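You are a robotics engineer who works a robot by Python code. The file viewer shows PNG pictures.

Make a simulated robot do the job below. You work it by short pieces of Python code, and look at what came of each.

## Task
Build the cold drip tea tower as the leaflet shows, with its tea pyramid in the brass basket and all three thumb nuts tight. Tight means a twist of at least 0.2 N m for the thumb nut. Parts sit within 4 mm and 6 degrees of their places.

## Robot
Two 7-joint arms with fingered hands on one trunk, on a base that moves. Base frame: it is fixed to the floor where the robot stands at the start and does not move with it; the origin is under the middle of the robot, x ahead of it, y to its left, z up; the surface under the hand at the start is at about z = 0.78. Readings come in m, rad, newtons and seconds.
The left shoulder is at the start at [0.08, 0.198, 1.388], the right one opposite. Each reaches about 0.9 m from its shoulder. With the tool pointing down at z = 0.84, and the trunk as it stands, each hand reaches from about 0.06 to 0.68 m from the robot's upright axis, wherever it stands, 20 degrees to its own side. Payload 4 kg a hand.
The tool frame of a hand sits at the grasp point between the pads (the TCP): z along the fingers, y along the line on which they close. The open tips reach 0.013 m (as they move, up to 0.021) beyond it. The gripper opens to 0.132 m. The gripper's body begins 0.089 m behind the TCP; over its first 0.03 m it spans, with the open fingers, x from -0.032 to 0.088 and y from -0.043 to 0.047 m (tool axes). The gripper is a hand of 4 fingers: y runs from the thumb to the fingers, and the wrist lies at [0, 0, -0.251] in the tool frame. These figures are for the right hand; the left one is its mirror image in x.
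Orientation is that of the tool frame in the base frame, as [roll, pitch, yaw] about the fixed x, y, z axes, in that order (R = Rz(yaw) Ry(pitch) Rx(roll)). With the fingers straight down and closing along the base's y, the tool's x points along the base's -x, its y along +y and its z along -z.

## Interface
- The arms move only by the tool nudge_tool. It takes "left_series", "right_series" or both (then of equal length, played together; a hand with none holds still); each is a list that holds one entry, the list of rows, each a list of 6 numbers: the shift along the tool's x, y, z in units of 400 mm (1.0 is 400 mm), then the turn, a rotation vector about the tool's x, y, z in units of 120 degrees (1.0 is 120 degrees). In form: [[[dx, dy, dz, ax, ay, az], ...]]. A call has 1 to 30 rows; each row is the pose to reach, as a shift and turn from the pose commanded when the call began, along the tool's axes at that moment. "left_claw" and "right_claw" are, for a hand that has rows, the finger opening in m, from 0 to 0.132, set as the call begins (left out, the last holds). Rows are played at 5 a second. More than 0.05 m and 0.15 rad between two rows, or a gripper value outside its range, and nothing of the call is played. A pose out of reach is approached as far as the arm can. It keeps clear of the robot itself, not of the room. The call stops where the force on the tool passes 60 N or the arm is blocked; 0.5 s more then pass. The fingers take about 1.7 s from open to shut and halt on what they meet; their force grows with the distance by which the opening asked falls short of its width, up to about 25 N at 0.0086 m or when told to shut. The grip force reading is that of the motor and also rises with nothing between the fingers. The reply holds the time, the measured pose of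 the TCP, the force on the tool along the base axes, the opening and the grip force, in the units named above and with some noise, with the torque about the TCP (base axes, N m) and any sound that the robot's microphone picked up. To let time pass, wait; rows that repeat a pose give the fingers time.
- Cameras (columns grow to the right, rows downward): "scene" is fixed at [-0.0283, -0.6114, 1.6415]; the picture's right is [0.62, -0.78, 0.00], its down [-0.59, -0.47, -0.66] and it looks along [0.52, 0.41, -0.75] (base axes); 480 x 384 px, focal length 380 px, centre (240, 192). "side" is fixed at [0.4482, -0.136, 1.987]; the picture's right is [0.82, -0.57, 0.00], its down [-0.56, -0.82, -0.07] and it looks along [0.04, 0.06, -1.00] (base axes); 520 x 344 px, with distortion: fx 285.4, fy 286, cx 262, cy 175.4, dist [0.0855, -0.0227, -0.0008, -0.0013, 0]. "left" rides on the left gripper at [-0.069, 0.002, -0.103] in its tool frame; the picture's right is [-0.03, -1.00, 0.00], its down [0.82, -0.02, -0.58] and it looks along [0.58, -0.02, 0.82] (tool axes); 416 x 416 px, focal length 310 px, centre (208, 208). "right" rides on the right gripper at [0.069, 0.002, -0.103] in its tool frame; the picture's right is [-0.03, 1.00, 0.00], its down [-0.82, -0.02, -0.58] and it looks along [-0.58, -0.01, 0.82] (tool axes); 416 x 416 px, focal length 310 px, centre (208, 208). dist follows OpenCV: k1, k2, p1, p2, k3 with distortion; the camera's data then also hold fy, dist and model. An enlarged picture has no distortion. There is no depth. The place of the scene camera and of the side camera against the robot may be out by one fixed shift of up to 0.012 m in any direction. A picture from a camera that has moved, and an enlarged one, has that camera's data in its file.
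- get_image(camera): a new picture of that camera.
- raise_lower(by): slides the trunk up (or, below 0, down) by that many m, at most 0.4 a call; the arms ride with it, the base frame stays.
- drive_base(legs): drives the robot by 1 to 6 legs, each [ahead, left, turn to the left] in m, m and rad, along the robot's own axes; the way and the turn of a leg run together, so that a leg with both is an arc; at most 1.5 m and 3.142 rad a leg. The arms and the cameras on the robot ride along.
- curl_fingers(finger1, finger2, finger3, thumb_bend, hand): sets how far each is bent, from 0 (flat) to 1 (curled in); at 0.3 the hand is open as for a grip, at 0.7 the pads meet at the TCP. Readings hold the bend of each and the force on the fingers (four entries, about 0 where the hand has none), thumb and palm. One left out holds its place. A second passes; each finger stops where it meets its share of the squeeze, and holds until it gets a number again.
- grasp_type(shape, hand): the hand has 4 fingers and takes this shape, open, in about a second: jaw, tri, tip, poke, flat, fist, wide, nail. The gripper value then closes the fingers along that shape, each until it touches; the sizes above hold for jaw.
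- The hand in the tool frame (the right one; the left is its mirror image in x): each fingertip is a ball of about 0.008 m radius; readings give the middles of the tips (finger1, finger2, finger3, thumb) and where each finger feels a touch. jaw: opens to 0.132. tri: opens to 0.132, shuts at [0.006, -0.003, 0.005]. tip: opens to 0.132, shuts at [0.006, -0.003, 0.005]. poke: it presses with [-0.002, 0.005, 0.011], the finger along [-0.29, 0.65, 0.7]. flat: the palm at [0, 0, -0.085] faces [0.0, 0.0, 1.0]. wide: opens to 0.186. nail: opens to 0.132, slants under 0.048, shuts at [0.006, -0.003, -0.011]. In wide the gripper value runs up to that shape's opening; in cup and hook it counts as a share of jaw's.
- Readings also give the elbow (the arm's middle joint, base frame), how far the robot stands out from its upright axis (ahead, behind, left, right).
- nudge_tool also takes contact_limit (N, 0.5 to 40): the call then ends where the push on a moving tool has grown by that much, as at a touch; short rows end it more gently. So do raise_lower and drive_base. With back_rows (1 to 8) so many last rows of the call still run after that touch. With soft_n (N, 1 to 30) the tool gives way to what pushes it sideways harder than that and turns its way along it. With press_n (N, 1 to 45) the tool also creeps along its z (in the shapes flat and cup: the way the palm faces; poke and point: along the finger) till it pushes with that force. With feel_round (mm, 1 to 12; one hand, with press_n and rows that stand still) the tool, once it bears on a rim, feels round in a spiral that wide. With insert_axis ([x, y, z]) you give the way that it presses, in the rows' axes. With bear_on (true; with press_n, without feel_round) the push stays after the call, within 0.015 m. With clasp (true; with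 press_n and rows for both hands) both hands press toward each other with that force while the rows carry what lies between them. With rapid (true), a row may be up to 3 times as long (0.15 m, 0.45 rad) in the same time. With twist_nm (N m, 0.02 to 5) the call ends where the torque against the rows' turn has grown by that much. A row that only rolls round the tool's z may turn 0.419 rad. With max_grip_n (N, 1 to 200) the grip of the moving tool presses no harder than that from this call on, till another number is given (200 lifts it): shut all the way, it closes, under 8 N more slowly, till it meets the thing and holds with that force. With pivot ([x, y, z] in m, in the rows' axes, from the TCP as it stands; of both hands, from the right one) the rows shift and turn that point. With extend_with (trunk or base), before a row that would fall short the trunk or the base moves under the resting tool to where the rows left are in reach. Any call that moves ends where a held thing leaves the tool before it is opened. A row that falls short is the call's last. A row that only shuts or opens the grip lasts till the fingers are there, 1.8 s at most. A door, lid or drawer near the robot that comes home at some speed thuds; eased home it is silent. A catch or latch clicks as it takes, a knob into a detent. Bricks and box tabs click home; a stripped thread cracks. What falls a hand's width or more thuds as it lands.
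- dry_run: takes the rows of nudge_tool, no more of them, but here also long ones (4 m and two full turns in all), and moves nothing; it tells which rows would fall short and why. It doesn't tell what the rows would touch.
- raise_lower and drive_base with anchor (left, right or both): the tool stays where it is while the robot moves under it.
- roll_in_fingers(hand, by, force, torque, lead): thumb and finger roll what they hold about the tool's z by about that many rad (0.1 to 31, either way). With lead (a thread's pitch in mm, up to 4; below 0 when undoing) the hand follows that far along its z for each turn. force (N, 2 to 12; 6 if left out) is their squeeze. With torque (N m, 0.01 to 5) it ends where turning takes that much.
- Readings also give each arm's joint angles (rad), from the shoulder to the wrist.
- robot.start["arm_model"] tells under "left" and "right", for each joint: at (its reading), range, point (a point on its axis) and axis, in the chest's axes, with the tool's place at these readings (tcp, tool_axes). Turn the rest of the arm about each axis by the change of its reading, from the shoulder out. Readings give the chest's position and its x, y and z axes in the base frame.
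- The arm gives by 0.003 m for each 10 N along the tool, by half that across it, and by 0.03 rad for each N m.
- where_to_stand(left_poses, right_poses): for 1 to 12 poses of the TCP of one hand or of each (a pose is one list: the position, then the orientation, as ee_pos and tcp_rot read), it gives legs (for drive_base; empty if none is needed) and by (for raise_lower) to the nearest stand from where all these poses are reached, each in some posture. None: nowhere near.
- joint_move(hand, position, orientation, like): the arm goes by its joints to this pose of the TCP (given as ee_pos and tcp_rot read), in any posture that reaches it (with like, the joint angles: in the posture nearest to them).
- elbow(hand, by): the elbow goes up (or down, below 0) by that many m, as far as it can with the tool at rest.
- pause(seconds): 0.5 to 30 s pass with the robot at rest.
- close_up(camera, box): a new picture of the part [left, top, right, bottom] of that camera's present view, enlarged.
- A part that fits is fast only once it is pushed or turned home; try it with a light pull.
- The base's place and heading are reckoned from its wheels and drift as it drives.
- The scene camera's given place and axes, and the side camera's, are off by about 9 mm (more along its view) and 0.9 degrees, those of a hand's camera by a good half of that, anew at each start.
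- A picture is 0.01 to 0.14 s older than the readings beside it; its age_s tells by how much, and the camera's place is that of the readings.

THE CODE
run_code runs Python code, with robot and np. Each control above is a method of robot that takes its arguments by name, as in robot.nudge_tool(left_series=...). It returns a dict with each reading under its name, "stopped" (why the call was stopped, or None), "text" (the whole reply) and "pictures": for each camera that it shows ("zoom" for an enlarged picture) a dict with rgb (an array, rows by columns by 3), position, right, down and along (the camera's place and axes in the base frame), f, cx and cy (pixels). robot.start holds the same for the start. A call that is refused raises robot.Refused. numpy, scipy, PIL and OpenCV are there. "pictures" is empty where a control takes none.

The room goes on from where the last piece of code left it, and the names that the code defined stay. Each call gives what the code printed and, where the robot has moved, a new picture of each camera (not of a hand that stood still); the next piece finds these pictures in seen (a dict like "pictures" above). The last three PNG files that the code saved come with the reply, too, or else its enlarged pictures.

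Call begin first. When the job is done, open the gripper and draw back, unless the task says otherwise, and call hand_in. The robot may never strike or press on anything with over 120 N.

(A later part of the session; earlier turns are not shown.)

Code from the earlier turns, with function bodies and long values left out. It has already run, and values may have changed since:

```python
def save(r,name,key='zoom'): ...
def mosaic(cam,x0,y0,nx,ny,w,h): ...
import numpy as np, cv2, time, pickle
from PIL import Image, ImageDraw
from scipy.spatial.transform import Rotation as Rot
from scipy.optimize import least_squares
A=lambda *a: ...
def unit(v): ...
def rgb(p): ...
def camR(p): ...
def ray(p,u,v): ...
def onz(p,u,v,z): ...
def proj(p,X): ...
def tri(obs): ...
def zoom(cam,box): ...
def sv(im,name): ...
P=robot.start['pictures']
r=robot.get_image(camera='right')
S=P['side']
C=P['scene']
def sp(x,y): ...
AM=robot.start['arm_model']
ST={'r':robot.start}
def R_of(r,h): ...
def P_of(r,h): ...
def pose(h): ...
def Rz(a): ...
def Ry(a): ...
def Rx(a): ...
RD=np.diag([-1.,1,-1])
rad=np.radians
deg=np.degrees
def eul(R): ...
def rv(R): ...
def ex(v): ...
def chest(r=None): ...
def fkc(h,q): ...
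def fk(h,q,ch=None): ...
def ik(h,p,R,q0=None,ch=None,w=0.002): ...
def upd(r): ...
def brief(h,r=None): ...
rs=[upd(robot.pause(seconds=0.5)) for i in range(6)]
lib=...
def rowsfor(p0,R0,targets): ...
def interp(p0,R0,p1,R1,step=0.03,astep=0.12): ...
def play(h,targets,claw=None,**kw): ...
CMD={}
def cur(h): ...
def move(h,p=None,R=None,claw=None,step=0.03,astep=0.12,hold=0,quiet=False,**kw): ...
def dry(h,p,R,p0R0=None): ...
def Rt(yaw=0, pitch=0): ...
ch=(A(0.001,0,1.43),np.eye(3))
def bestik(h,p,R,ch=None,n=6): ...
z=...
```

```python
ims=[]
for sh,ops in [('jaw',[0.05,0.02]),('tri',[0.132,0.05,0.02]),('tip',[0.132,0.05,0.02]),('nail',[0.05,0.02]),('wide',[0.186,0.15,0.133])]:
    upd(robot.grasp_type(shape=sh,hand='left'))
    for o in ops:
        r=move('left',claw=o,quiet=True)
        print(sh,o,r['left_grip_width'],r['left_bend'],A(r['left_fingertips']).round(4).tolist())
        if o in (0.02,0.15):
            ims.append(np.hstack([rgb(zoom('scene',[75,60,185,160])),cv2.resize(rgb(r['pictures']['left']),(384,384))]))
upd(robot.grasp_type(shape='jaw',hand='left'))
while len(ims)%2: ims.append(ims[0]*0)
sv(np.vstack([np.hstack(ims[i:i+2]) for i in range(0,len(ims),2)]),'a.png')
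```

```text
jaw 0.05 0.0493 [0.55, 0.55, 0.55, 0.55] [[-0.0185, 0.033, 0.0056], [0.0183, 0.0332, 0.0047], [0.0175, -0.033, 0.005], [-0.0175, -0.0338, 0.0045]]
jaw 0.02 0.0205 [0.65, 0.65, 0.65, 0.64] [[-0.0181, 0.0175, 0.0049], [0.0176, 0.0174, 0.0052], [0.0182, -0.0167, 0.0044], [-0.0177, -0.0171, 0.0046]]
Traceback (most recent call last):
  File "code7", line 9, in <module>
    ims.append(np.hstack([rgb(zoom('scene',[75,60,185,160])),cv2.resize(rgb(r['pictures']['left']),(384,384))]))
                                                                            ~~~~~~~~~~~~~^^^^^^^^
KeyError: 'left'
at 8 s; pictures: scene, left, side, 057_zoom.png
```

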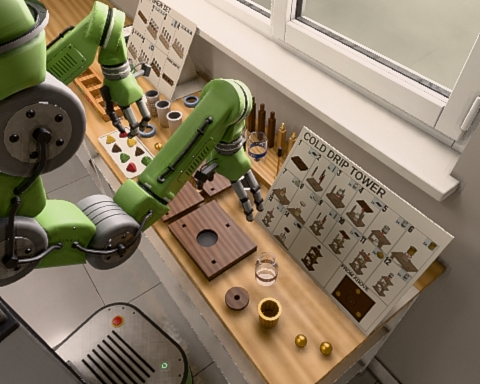

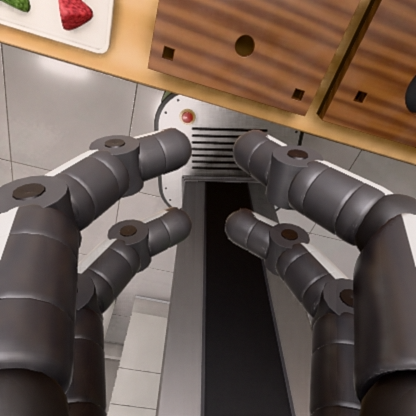

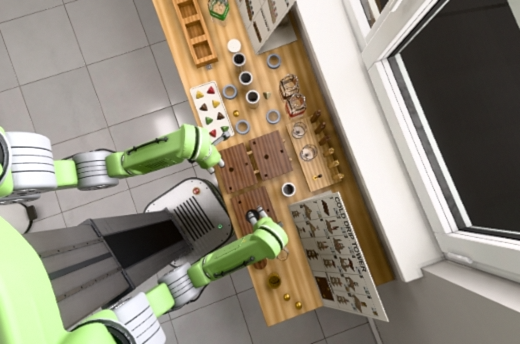

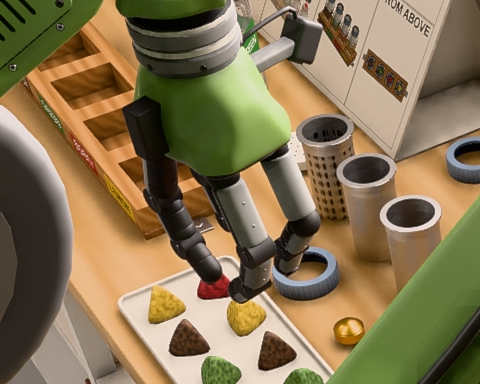

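```python
def img(c): return robot.get_image(camera=c)['pictures'][c]
ims=[]
for sh,ops in [('tri',[0.132,0.05,0.02]),('tip',[0.132,0.05,0.02]),('nail',[0.05,0.02]),('wide',[0.186,0.15,0.133])]:
    upd(robot.grasp_type(shape=sh,hand='left'))
    for o in ops:
        r=move('left',claw=o,quiet=True)
        print(sh,o,r['left_grip_width'],r['left_bend'],A(r['left_fingertips']).round(4).tolist())
        if o in (0.02,0.15):
            ims.append(np.hstack([rgb(zoom('scene',[85,70,185,150])),cv2.resize(rgb(img('left')),(384,384))]))
upd(robot.grasp_type(shape='jaw',hand='left'))
while len(ims)%2: ims.append(ims[0]*0)
sv(np.vstack([np.hstack(ims[i:i+2]) for i in range(0,len(ims),2)]),'a.png')
print(r.keys())
```

```text
tri 0.132 0.1316 [0.3, 0.3, 0.3, 0.3] [[-0.0181, 0.0743, 0.005], [0.0181, 0.0745, 0.005], [0.0177, -0.0746, 0.0047], [-0.0181, -0.0755, 0.0054]]
tri 0.05 0.0504 [0.56, 0.56, 0.56, 0.54] [[-0.018, 0.0324, 0.0055], [0.0182, 0.0315, 0.0053], [0.0178, -0.032, 0.0052], [-0.0172, -0.0344, 0.0047]]
tri 0.02 0.0199 [0.64, 0.64, 0.64, 0.64] [[-0.0182, 0.0173, 0.0044], [0.0181, 0.0178, 0.0055], [0.0182, -0.0187, 0.005], [-0.0176, -0.0177, 0.0057]]
tip 0.132 0.132 [0.3, 0.3, 0.3, 0.3] [[-0.0182, 0.0737, 0.0043], [0.018, 0.0736, 0.0054], [0.0175, -0.0742, 0.0057], [-0.0182, -0.075, 0.0043]]
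tip 0.05 0.0489 [0.55, 0.55, 0.55, 0.55] [[-0.0179, 0.0329, 0.0041], [0.0184, 0.0328, 0.0052], [0.0181, -0.033, 0.0044], [-0.0176, -0.0331, 0.0045]]
tip 0.02 0.0183 [0.67, 0.67, 0.67, 0.64] [[-0.018, 0.0141, 0.0039], [0.017, 0.0143, 0.0038], [0.018, -0.014, 0.0042], [-0.0187, -0.0158, 0.0047]]
nail 0.05 0.0498 [0.59, 0.59, 0.59, 0.42] [[-0.0178, 0.032, -0.0094], [0.0183, 0.032, -0.0104], [0.0182, -0.0315, -0.0096], [-0.0179, -0.0338, -0.007]]
nail 0.02 0.02 [0.7, 0.7, 0.7, 0.53] [[-0.018, 0.0172, -0.0106], [0.0178, 0.0171, -0.0117], [0.0176, -0.0173, -0.0111], [-0.0185, -0.018, -0.0112]]
wide 0.186 0.1846 [0.03, 0.03, 0.03, 0.0] [[-0.0173, 0.1004, -0.0115], [0.0185, 0.1012, -0.0116], [0.018, -0.1011, -0.0116], [-0.018, -0.1018, -0.0137]]
wide 0.15 0.1461 [0.23, 0.23, 0.23, 0.15] [[-0.0183, 0.0815, 0.0015], [0.0184, 0.0814, 0.0014], [0.0173, -0.0823, 0.0003], [-0.0181, -0.0833, 0.0011]]
wide 0.133 0.1324 [0.29, 0.29, 0.29, 0.3] [[-0.0182, 0.0748, 0.0054], [0.0182, 0.0748, 0.0055], [0.018, -0.0749, 0.0049], [-0.018, -0.0752, 0.0043]]
dict_keys(['stopped', 'text', 'time_s', 'left_ee_pos', 'left_tcp_rot', 'left_ft_force', 'left_mean force', 'left_ft_torque', 'left_grip_width', 'left_finger_force', 'left_shape', 'left_bend', 'left_finger forces', 'left_fingertips', 'left_joint angles', 'left_elbow', 'right_ee_pos', 'right_tcp_rot', 'right_ft_force', 'right_mean force', 'right_ft_torque', 'right_grip_width', 'right_finger_force', 'right_shape', 'right_bend', 'right_finger forces', 'right_fingertips', 'right_joint angles', 'right_elbow', "left joints allow a turn about the tool's z of", 'trunk travel left (down, up)', 'robot x, y, heading', 'stands out', 'chest position', 'chest axes', 'pictures'])
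at 27 s; pictures: scene, left, side, a.png
```

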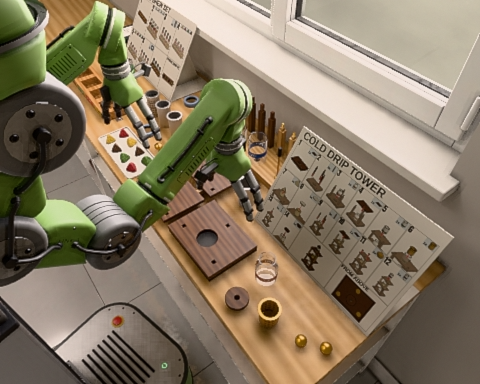

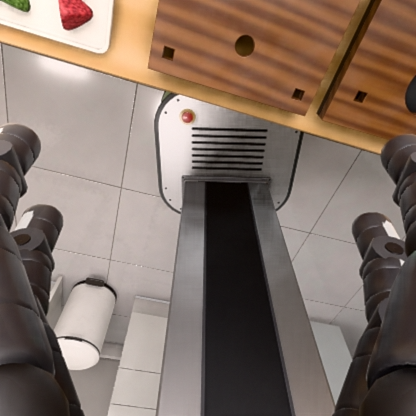

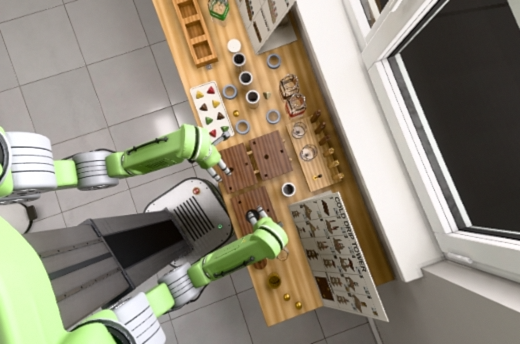

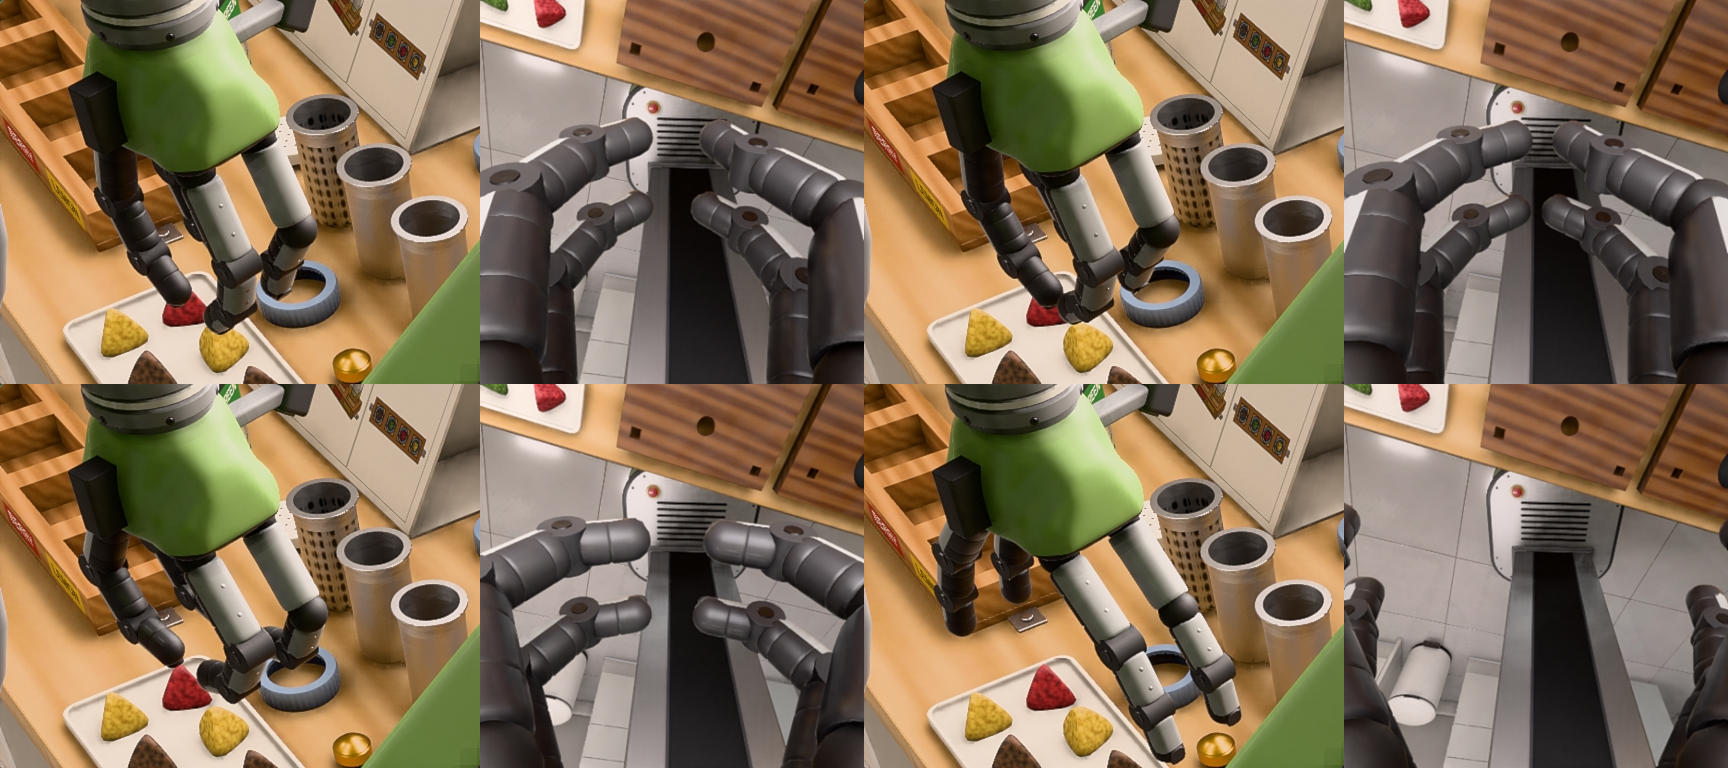

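```python
for n,a,b in [('TL',(304.3,126.5),(338.5,192.5)),('TR',(453.8,237.5),(388,321)),('BR',(367,336.5),(323,306)),('BL',(254,219.5),(289.5,205.5)),
   ('carafe top',(267.5,259),(282,255)),('basket top',(270,309),(274,281)),('nut1',(301,340.5),(286.5,297)),('nut2',(326,348),(298,305)),('lid',(237,297),(259.5,262)),('needle',(280,149),(319,176)),('blue top',(258,139),(309.5,152.5)),('dark3',(272.5,111),(327,138)),('light1',(283,124),(331,150.5))]:
    print(n,*tri([(C,*a),(S,*b)]))
print(r["left joints allow a turn about the tool's z of"])
VIEWS=[]
def snap(h,tag=''):
    r=upd(robot.pause(seconds=0.5)); p=img(h)
    v=dict(h=h,tag=tag,p=P_of(r,h),R=R_of(r,h),pic=p,q=r[h+'_joint angles'],odo=r['robot x, y, heading']); VIEWS.append(v); return v
r=upd(robot.raise_lower(by=0.035)); CMD.clear(); brief('right'); brief('left'); print(r['chest position'])
snap('right')
move('right',[0.30,-0.20,0.97],Rt(-14,0)); v=snap('right')
```

```text
TL [ 0.6651 -0.2682  1.0326] [0.0005, 0.0005]
TR [ 0.5544 -0.6749  1.037 ] [0.0019, 0.0019]
BR [ 0.4034 -0.6355  0.7813] [0.0005, 0.0005]
BL [ 0.5209 -0.2311  0.7656] [0.0033, 0.0033]
carafe top [ 0.3856 -0.3652  0.8595] [0.0007, 0.0007]
basket top [ 0.3012 -0.4351  0.8267] [0.0006, 0.0006]
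nut1 [ 0.3017 -0.5241  0.7851] [0.0006, 0.0006]
nut2 [ 0.3225 -0.5758  0.7834] [0.0003, 0.0003]
lid [ 0.2902 -0.3491  0.7938] [0.0002, 0.0002]
needle [ 0.6712 -0.1967  0.9113] [0.0035, 0.0035]
blue top [ 0.6994 -0.1013  0.8788] [0.0019, 0.0019]
dark3 [ 0.7713 -0.0973  0.9387] [0.004, 0.004]
light1 [ 0.7627 -0.1437  0.9174] [0.004, 0.004]
[0.524, -5.411]
R p [ 0.3973 -0.2288  1.0262] rpy [179.9  -0.1 180. ] F [-0.5  0.7 -0.1] T [ 0.02 -0.04 -0.01] w 0.1319 gf 0.0 stop None
L p [0.3812 0.0702 1.0837] rpy [-180.    -0.1 -180. ] F [0.1 0.3 0.7] T [0.04 0.01 0.  ] w 0.1308 gf 0.1 stop None
[0.0008, -0.0003, 1.4224]
R p [ 0.2997 -0.1992  0.9696] rpy [-179.9    0.2  166. ] F [0.2 0.1 0.1] T [0.03 0.02 0.02] w 0.1319 gf 0.1 stop None
at 30 s; pictures: scene, right, left, side
```

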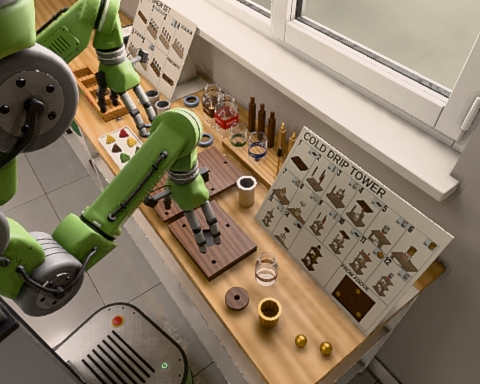

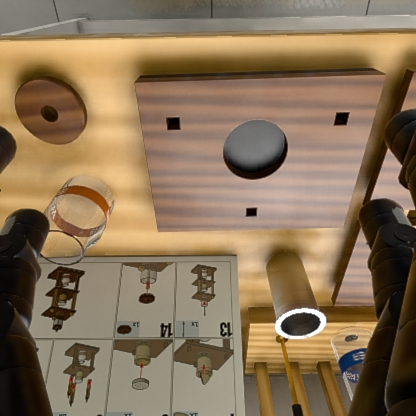

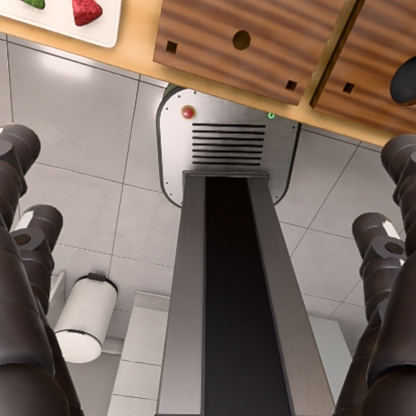

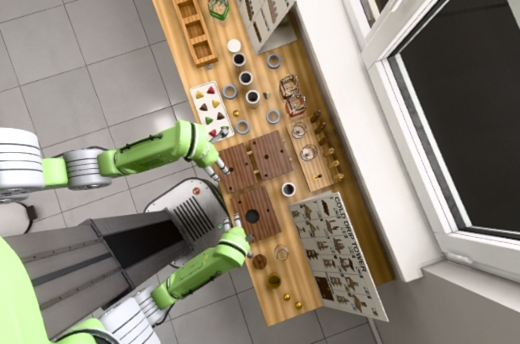

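```python
def zat(h,X,size=70,p=None):
    p=p or img(h); u,v=proj(p,X); Hh,Ww=p['rgb'].shape[:2]
    sw=size*Ww/Hh
    if not(0<u<Ww and 0<v<Hh): return None
    l=np.clip(u-sw/2,0,Ww-sw); t=np.clip(v-size/2,0,Hh-size)
    return zoom(h,[l,t,l+sw,t+size])
p=VIEWS[-1]['pic']
FE={'bFR':onz(p,173,124,.8),'bFL':onz(p,341,119,.8),'bB':onz(p,251,212,.8)}
p0=P['left']
FE['s1FR']=onz(p0,298,96,.805); FE['s1FL']=onz(p0,168,54,.805)
for k,(x,y) in dict(s1B=(517,995),s2FL=(562,868),s2FR=(633,1070),s2B=(728,918)).items(): FE[k]=onz(S,*sp(x,y),.805)
print(FE)
def camlook(h,T,yaw,pitch,dist):
    R=Rt(yaw,pitch); sx=1 if h=='right' else -1
    c=A(0.069*sx,0.002,-0.103); a=A(-0.576*sx,0,0.817)
    return A(T)-R@(c+a*dist),R
def calview(h):
    v=snap(h); v['z']={}
    for k,X in FE.items():
        z=zat(h,X,70,v['pic'])
        if z is not None: v['z'][k]=z
    return v
move('left',[0.36,0.36,1.08],Rt(0,0))
calview('right')
T=A(0.39,-0.17,0.80)
for yaw,pitch,d in [(-14,-25,0.28),(30,0,0.3),(76,0,0.3),(120,0,0.3),(76,-20,0.28),(-14,10,0.36),(-60,0,0.3),(-104,0,0.3),(-150,0,0.3)]:
    pp,R=camlook('right',T,yaw,pitch,d); q,e=ik('right',pp,R); print(yaw,pitch,pp,round(e,4),q)
```

```text
{'bFR': array([ 0.3214, -0.2374,  0.8   ]), 'bFL': array([ 0.3566, -0.0896,  0.8   ]), 'bB': array([ 0.4378, -0.1871,  0.8   ]), 's1FR': array([ 0.3577, -0.0285,  0.805 ]), 's1FL': array([0.3958, 0.1117, 0.805 ]), 's1B': array([0.4724, 0.0137, 0.805 ]), 's2FL': array([0.5476, 0.0682, 0.805 ]), 's2FR': array([ 0.51  , -0.0742,  0.805 ]), 's2B': array([ 0.6237, -0.0258,  0.805 ])}
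FELL SHORT [ 0.0107 -0.1305  0.0017]
L p [0.3707 0.2295 1.0817] rpy [-179.9    0.1 -180. ] F [-0.8  0.   0. ] T [-0.04 -0.01 -0.01] w 0.1308 gf 0.0 stop None
-14 -25 [ 0.3599 -0.1646  0.953 ] 0.0001 [-0.0196 -0.48    1.3795  0.7361  1.989   2.8423  0.5914]
30 0 [ 0.3011 -0.2236  0.9421] 0.0 [ 0.1164 -0.8538  0.9126  1.7841  2.2764  2.3365  0.0653]
76 0 [ 0.3668 -0.2712  0.9421] 0.0 [ 0.2504 -0.6809  1.0758  1.4338  2.2934  2.3113 -0.8545]
120 0 [ 0.4436 -0.2589  0.9421] 0.0001 [ 0.1663 -0.4115  1.0686  1.1492  2.319   2.2727 -1.5127]
76 -20 [ 0.3814 -0.2129  0.9497] 0.0 [-0.2085 -0.6377  1.2234  1.1639  1.8846  2.4241 -0.5571]
-14 10 [ 0.2251 -0.1309  0.9642] 0.0001 [-0.6441 -0.9709  0.5527  2.2792  2.2422  2.1773  1.6646]
-60 0 [ 0.3364 -0.0811  0.9421] 0.0 [-0.4269 -0.4477  0.5871  1.8263  2.0929  2.582   1.9956]
-104 0 [ 0.4132 -0.0688  0.9421] 0.0001 [-0.3693 -0.1429  0.4589  1.6563  2.0803  2.5974  2.6934]
-150 0 [ 0.4789 -0.1164  0.9421] 0.0353 [-0.1499  0.3578 -0.2053  1.8717  1.8743  2.8423  2.982 ]
at 32 s; pictures: scene, left, side, 097_zoom.png, 098_zoom.png, 099_zoom.png
```

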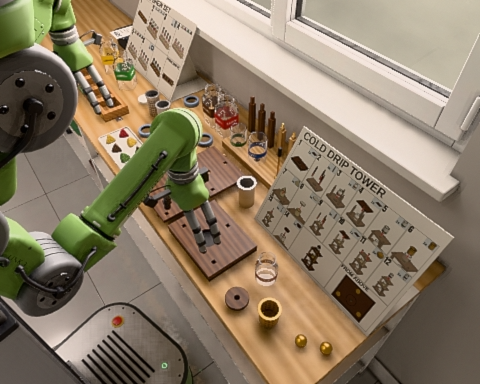

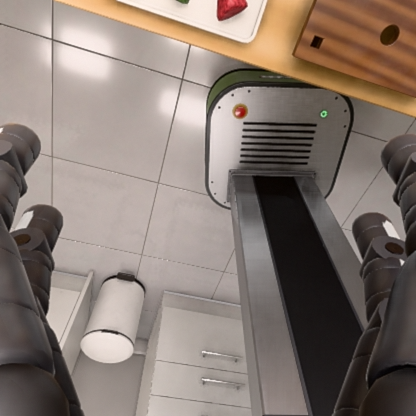

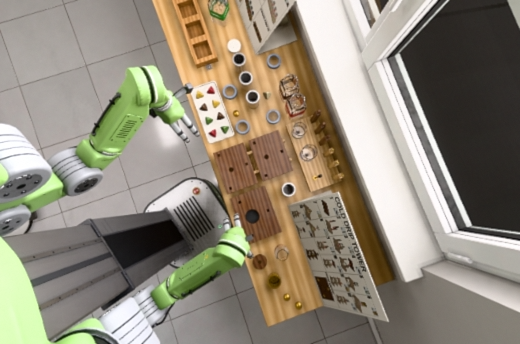

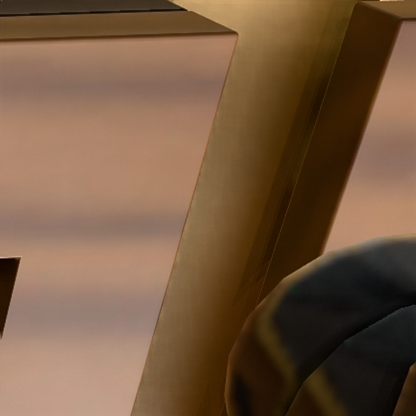

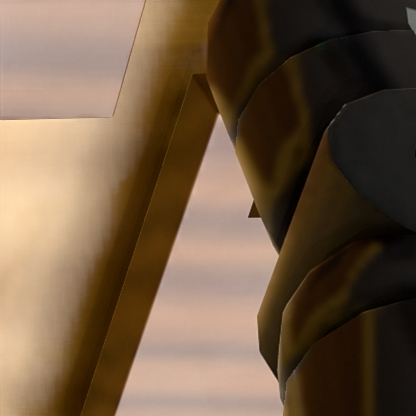

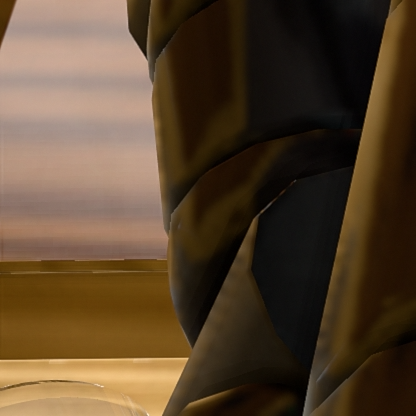

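```python
print(ST['r']['left_joint angles'], ST['r']['stopped'])
move('left',[0.37,0.26,1.06],Rt(80,0)); move('left',[0.37,0.33,1.04],Rt(170,0)); print(ST['r']['left_joint angles'])
for yaw,pitch,d in [(-14,-25,0.28),(-60,0,0.3),(-104,0,0.3),(-14,5,0.33),(30,0,0.3),(76,0,0.3),(76,-20,0.28),(120,0,0.3),(160,0,0.3)]:
    pp,R=camlook('right',T,yaw,pitch,d); q,e=ik('right',pp,R)
    if e>0.002: print('skip',yaw,pitch); continue
    r=move('right',pp,R); print(r['right_joint angles'])
    if r['stopped']: break
    calview('right')
def sheet(ims,n,size=None):
    ims=[rgb(i) if isinstance(i,dict) else i for i in ims]
    size=size or ims[0].shape[1::-1]
    ims=[cv2.resize(i,tuple(size),interpolation=cv2.INTER_AREA) for i in ims]
    while len(ims)%n: ims.append(ims[0]*0)
    return np.vstack([np.hstack(ims[i:i+n]) for i in range(0,len(ims),n)])
sv(sheet([v['pic'] for v in VIEWS[2:]],4),'a.png')
sv(sheet([v['z'].get(k,np.zeros((416,416,3),np.uint8)) for v in VIEWS[2:] for k in FE],9,(170,170)),'b.png')
```

```text
[0.108, -0.935, 1.676, 1.318, 1.857, 2.85, -2.964] None
FELL SHORT [ 0.0008 -0.0304  0.0219]
L p [0.3708 0.2296 1.0819] rpy [ 180.    -0.2 -178.5] F [-0.5  0.1 -0.6] T [ 0.03 -0.04 -0.03] w 0.1308 gf 0.1 stop None
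FELL SHORT [ 0.0006 -0.1004  0.0421]
L p [0.3706 0.2296 1.0821] rpy [ 180.    -0.2 -178.5] F [-0.2  0.3  0.2] T [ 0.01 -0.03 -0.02] w 0.1308 gf 0.0 stop None
[0.11, -0.934, 1.676, 1.318, 1.85, 2.857, -2.944]
R p [ 0.3619 -0.1638  0.9538] rpy [-179.6  -25.3  166. ] F [-0.1  0.3  0.1] T [-0.01  0.01  0.  ] w 0.1319 gf 0.0 stop None
[-0.023, -0.456, 1.321, 0.763, 1.995, 2.829, 0.604]
R p [ 0.3366 -0.0806  0.9448] rpy [-180.    -0.1  120. ] F [ 0.   0.9 -0.7] T [0.03 0.   0.01] w 0.1319 gf 0.1 stop None
[-0.428, -0.63, 0.883, 1.606, 2.258, 2.363, 2.161]
R p [ 0.4122 -0.0681  0.9442] rpy [-179.9    0.3   76. ] F [ 0.3 -0.3  0.3] T [-0.01  0.02  0.01] w 0.1319 gf 0.0 stop None
[-0.372, -0.311, 0.764, 1.422, 2.229, 2.405, 2.845]
R p [ 0.2595 -0.1374  0.9578] rpy [-179.9    5.3  166. ] F [ 0.3  0.3 -0.5] T [-0.04  0.01  0.01] w 0.1319 gf 0.0 stop None
[-0.393, -1.021, 0.859, 1.983, 2.327, 2.173, 1.435]
R p [ 0.3021 -0.2225  0.9427] rpy [-180.     0.2 -149.9] F [-0.3  0.5  0.5] T [ 0.02 -0.01  0.02] w 0.1319 gf 0.0 stop None
[0.112, -0.911, 1.0, 1.744, 2.295, 2.309, 0.087]
R p [ 0.3059 -0.2266  0.9437] rpy [-179.7   -0.2 -147.1] F [-0.3 -0.2  0.1] T [-0.01 -0.03 -0.01] w 0.1319 gf 0.1 stop stopped in row 2 (right hand): the arm was blocked (arm near the robot's body); the commanded pose is now the measured one
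[0.122, -0.737, 0.757, 1.883, 2.192, 2.445, -0.07]
at 49 s; pictures: scene, right, side, a.png, b.png
```

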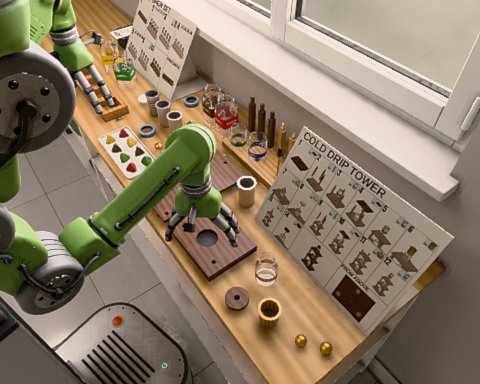

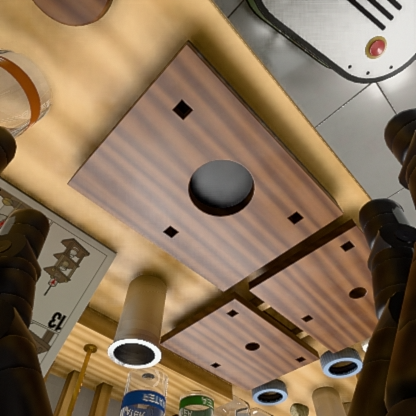

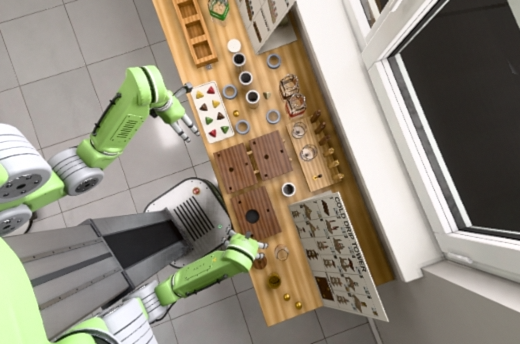

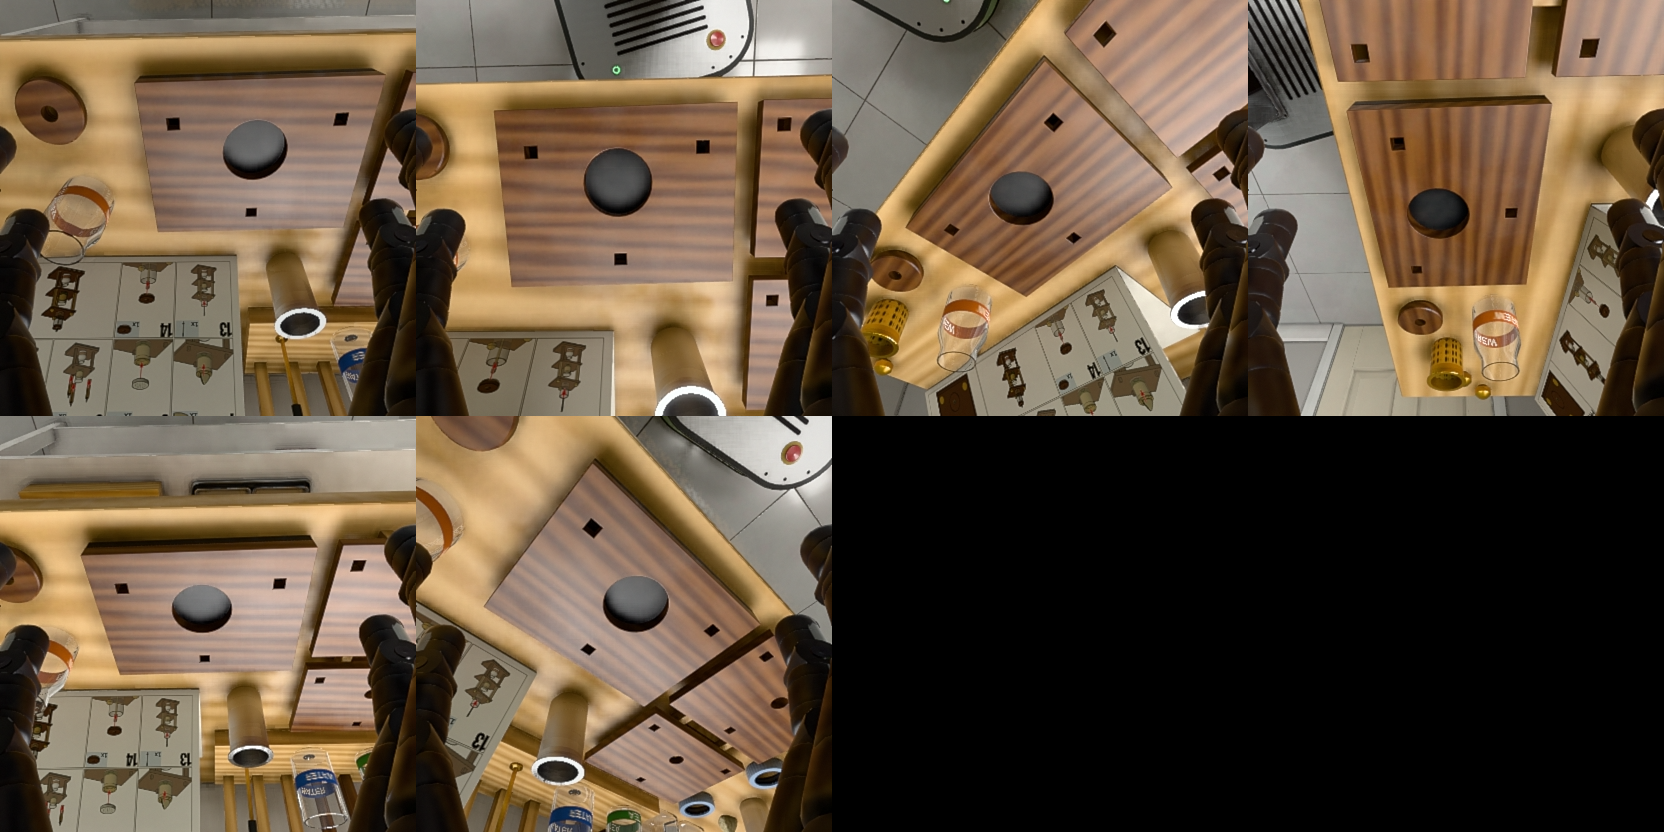

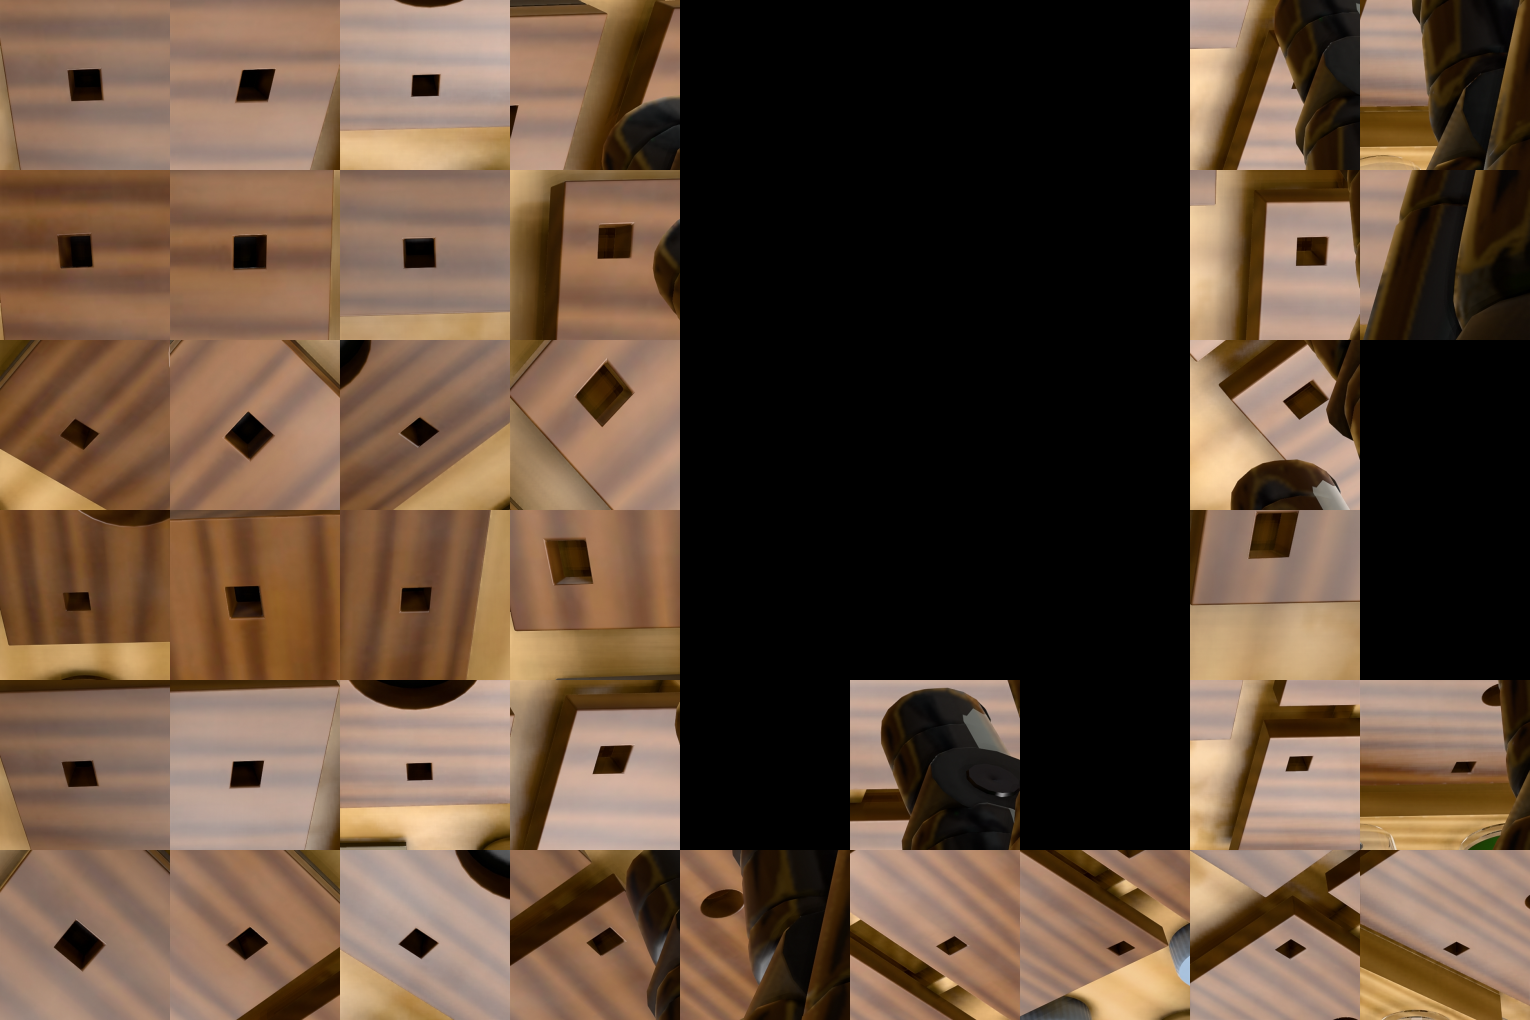

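```python
print(ST['r']['text'])
print(dry('left',[0.37,0.26,1.06],Rt(80,0)))
print(dry('left',[0.40,0.23,1.02],Rt(0,0)))
print(dry('right',[0.37,-0.27,0.945],Rt(76,0)))
```

```text
time_s: 49.1
left_ee_pos: [0.3702, 0.2283, 1.0825]
left_tcp_rot: [-3.14, -0.003, -3.116]
left_ft_force: [-0.6, 0.6, 0.5]
left_ft_torque: [-0.02, 0.0, -0.02]
left_grip_width: 0.1308
left_finger_force: 0.2
left_shape: jaw
left_bend: [0.3, 0.3, 0.3, 0.3]
left_finger forces: [0.0, 0.0, 0.0, 0.0, 0.1, 0.0]
left_fingertips: [[-0.0182, 0.0741, 0.005], [0.0177, 0.0739, 0.0049], [0.0179, -0.0748, 0.006], [-0.018, -0.0752, 0.0043]]
left_joint angles: [0.108, -0.922, 1.662, 1.325, 1.834, 2.875, -2.96]
left_elbow: [0.0862, 0.1991, 1.2208]
right_ee_pos: [0.3059, -0.2266, 0.9437]
right_tcp_rot: [-3.136, -0.004, -2.568]
right_ft_force: [-0.3, -0.2, 0.1]
right_ft_torque: [-0.01, -0.03, -0.01]
right_grip_width: 0.1319
right_finger_force: 0.1
right_shape: jaw
right_bend: [0.3, 0.3, 0.3, 0.3]
right_finger forces: [0.0, 0.0, 0.0, 0.1, 0.1, 0.0]
right_fingertips: [[0.0181, 0.0738, 0.0052], [-0.0186, 0.0745, 0.0049], [-0.0181, -0.0741, 0.005], [0.0177, -0.0739, 0.0049]]
right_joint angles: [0.122, -0.737, 0.757, 1.883, 2.192, 2.445, -0.07]
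right_elbow: [0.0082, -0.1864, 1.1289]
right joints allow a turn about the tool's z of: [3.316, -0.175]
trunk travel left (down, up): [-0.828, 0.012]
robot x, y, heading: [-0.0003, 0.003, 0.004]
stands out: [0.465, 0.275, 0.312, 0.31]
chest position: [0.0016, -0.0002, 1.4217]
chest axes: [[1.0, 0.0, -0.0004], [0.0, 1.0, -0.0001], [0.0004, 0.0001, 1.0]]
stops so far: 1
stopped in row 2 (right hand): the arm was blocked (arm near the robot's body); the commanded pose is now the measured one
left hand would fall short: row 1, 2, 3, 4, 5, 6, 7, 8, 9, 10 (row 1: the arm would meet the robot's body; short by 0.004 m and 0.14 rad; no clear posture reaches the last pose from here; it does with the base 0.071 m ahead and 0.071 to the left; it does with the tool turned by [-0.052, -0.262, 0.0] rad about the base axes; with extend_with the robot looks for a place from which the rows are in reach)
left fingertips at the last pose, as now bent (base frame): [[0.301, 0.291, 1.054], [0.295, 0.255, 1.054], [0.441, 0.23, 1.054], [0.448, 0.265, 1.054]]
every row is in reach
left fingertips at the last pose, as now bent (base frame): [[0.419, 0.304, 1.014], [0.383, 0.304, 1.014], [0.383, 0.156, 1.014], [0.419, 0.155, 1.014]]
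every row is in reach
right fingertips at the last pose, as now bent (base frame): [[0.294, -0.269, 0.94], [0.303, -0.234, 0.94], [0.446, -0.27, 0.941], [0.438, -0.305, 0.941]]
at 49 s; pictures: scene, side
```

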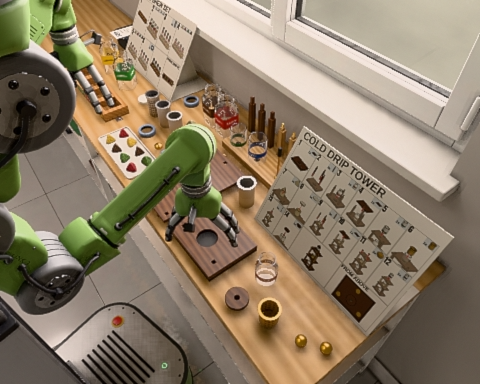

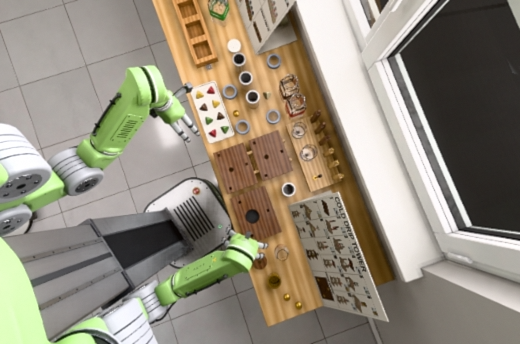

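```python
def go(h,p=None,R=None,**kw):
    p0,R0=cur(h); p=p0 if p is None else A(p); R=R0 if R is None else R
    t=dry(h,p,R)
    if 'every row is in reach' not in t:
        raise RuntimeError('DRY: '+t)
    r=move(h,p,R,**kw)
    if r['stopped'] and 'contact_limit' not in kw: raise RuntimeError(r['stopped'])
    return r
go('left',[0.46,0.25,1.03],Rt(0,0)); go('left',[0.48,0.30,1.03],Rt(90,0)); go('left',[0.48,0.33,1.03],Rt(170,0)); print(ST['r']['left_joint angles'])
for yaw,pitch,d in [(76,0,0.3),(76,-20,0.28),(120,0,0.3),(150,0,0.3)]:
    pp,R=camlook('right',T,yaw,pitch,d)
    try: r=go('right',pp,R)
    except RuntimeError as e: print(e); continue
    print(r['right_joint angles'])
    calview('right')
sv(sheet([v['pic'] for v in VIEWS[8:]],4),'a.png')
sv(sheet([v['z'].get(k,np.zeros((416,416,3),np.uint8)) for v in VIEWS[8:] for k in FE],9,(170,170)),'b.png')
```

```text
L p [0.4604 0.2505 1.0295] rpy [ 180.    -0.1 -179.7] F [-0.8  0.5  0.9] T [0.04 0.01 0.01] w 0.1308 gf 0.0 stop None
L p [0.481  0.2993 1.0296] rpy [180.    0.1 -90. ] F [-1.   0.2  0.5] T [-0.03 -0.02  0.  ] w 0.1308 gf 0.0 stop None
L p [0.4797 0.3302 1.0299] rpy [-180.     0.    -9.9] F [-0.8 -0.7  0.2] T [-0.01  0.01  0.03] w 0.1308 gf 0.1 stop None
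[0.321, -0.155, 1.047, 1.103, 2.037, 2.648, -0.028]
R p [ 0.3659 -0.2713  0.94  ] rpy [ 179.9    0.  -103.9] F [-0.8 -0.6 -1.4] T [ 0.02  0.01 -0.01] w 0.1319 gf 0.0 stop None
[0.253, -0.557, 0.829, 1.602, 2.238, 2.391, -0.915]
R p [ 0.3786 -0.2138  0.9476] rpy [-179.7  -19.9 -104.1] F [-0.8 -0.1  0.4] T [ 0.   -0.01  0.02] w 0.1319 gf 0.0 stop None
[-0.204, -0.501, 0.908, 1.415, 1.778, 2.552, -0.682]
R p [ 0.4423 -0.2603  0.9412] rpy [-180.     0.1  -59.9] F [ 0.6  0.  -0.9] T [-0.01 -0.05  0.  ] w 0.1319 gf 0.0 stop None
[0.175, -0.353, 0.904, 1.281, 2.295, 2.313, -1.55]
R p [ 0.4793 -0.2216  0.9401] rpy [-179.7    0.2  -30. ] F [ 0.1 -0.4 -1.1] T [ 0.03 -0.01 -0.01] w 0.1319 gf 0.0 stop None
[0.063, -0.241, 0.911, 1.129, 2.335, 2.257, -1.92]
at 68 s; pictures: scene, right, left, side, a.png, b.png
```

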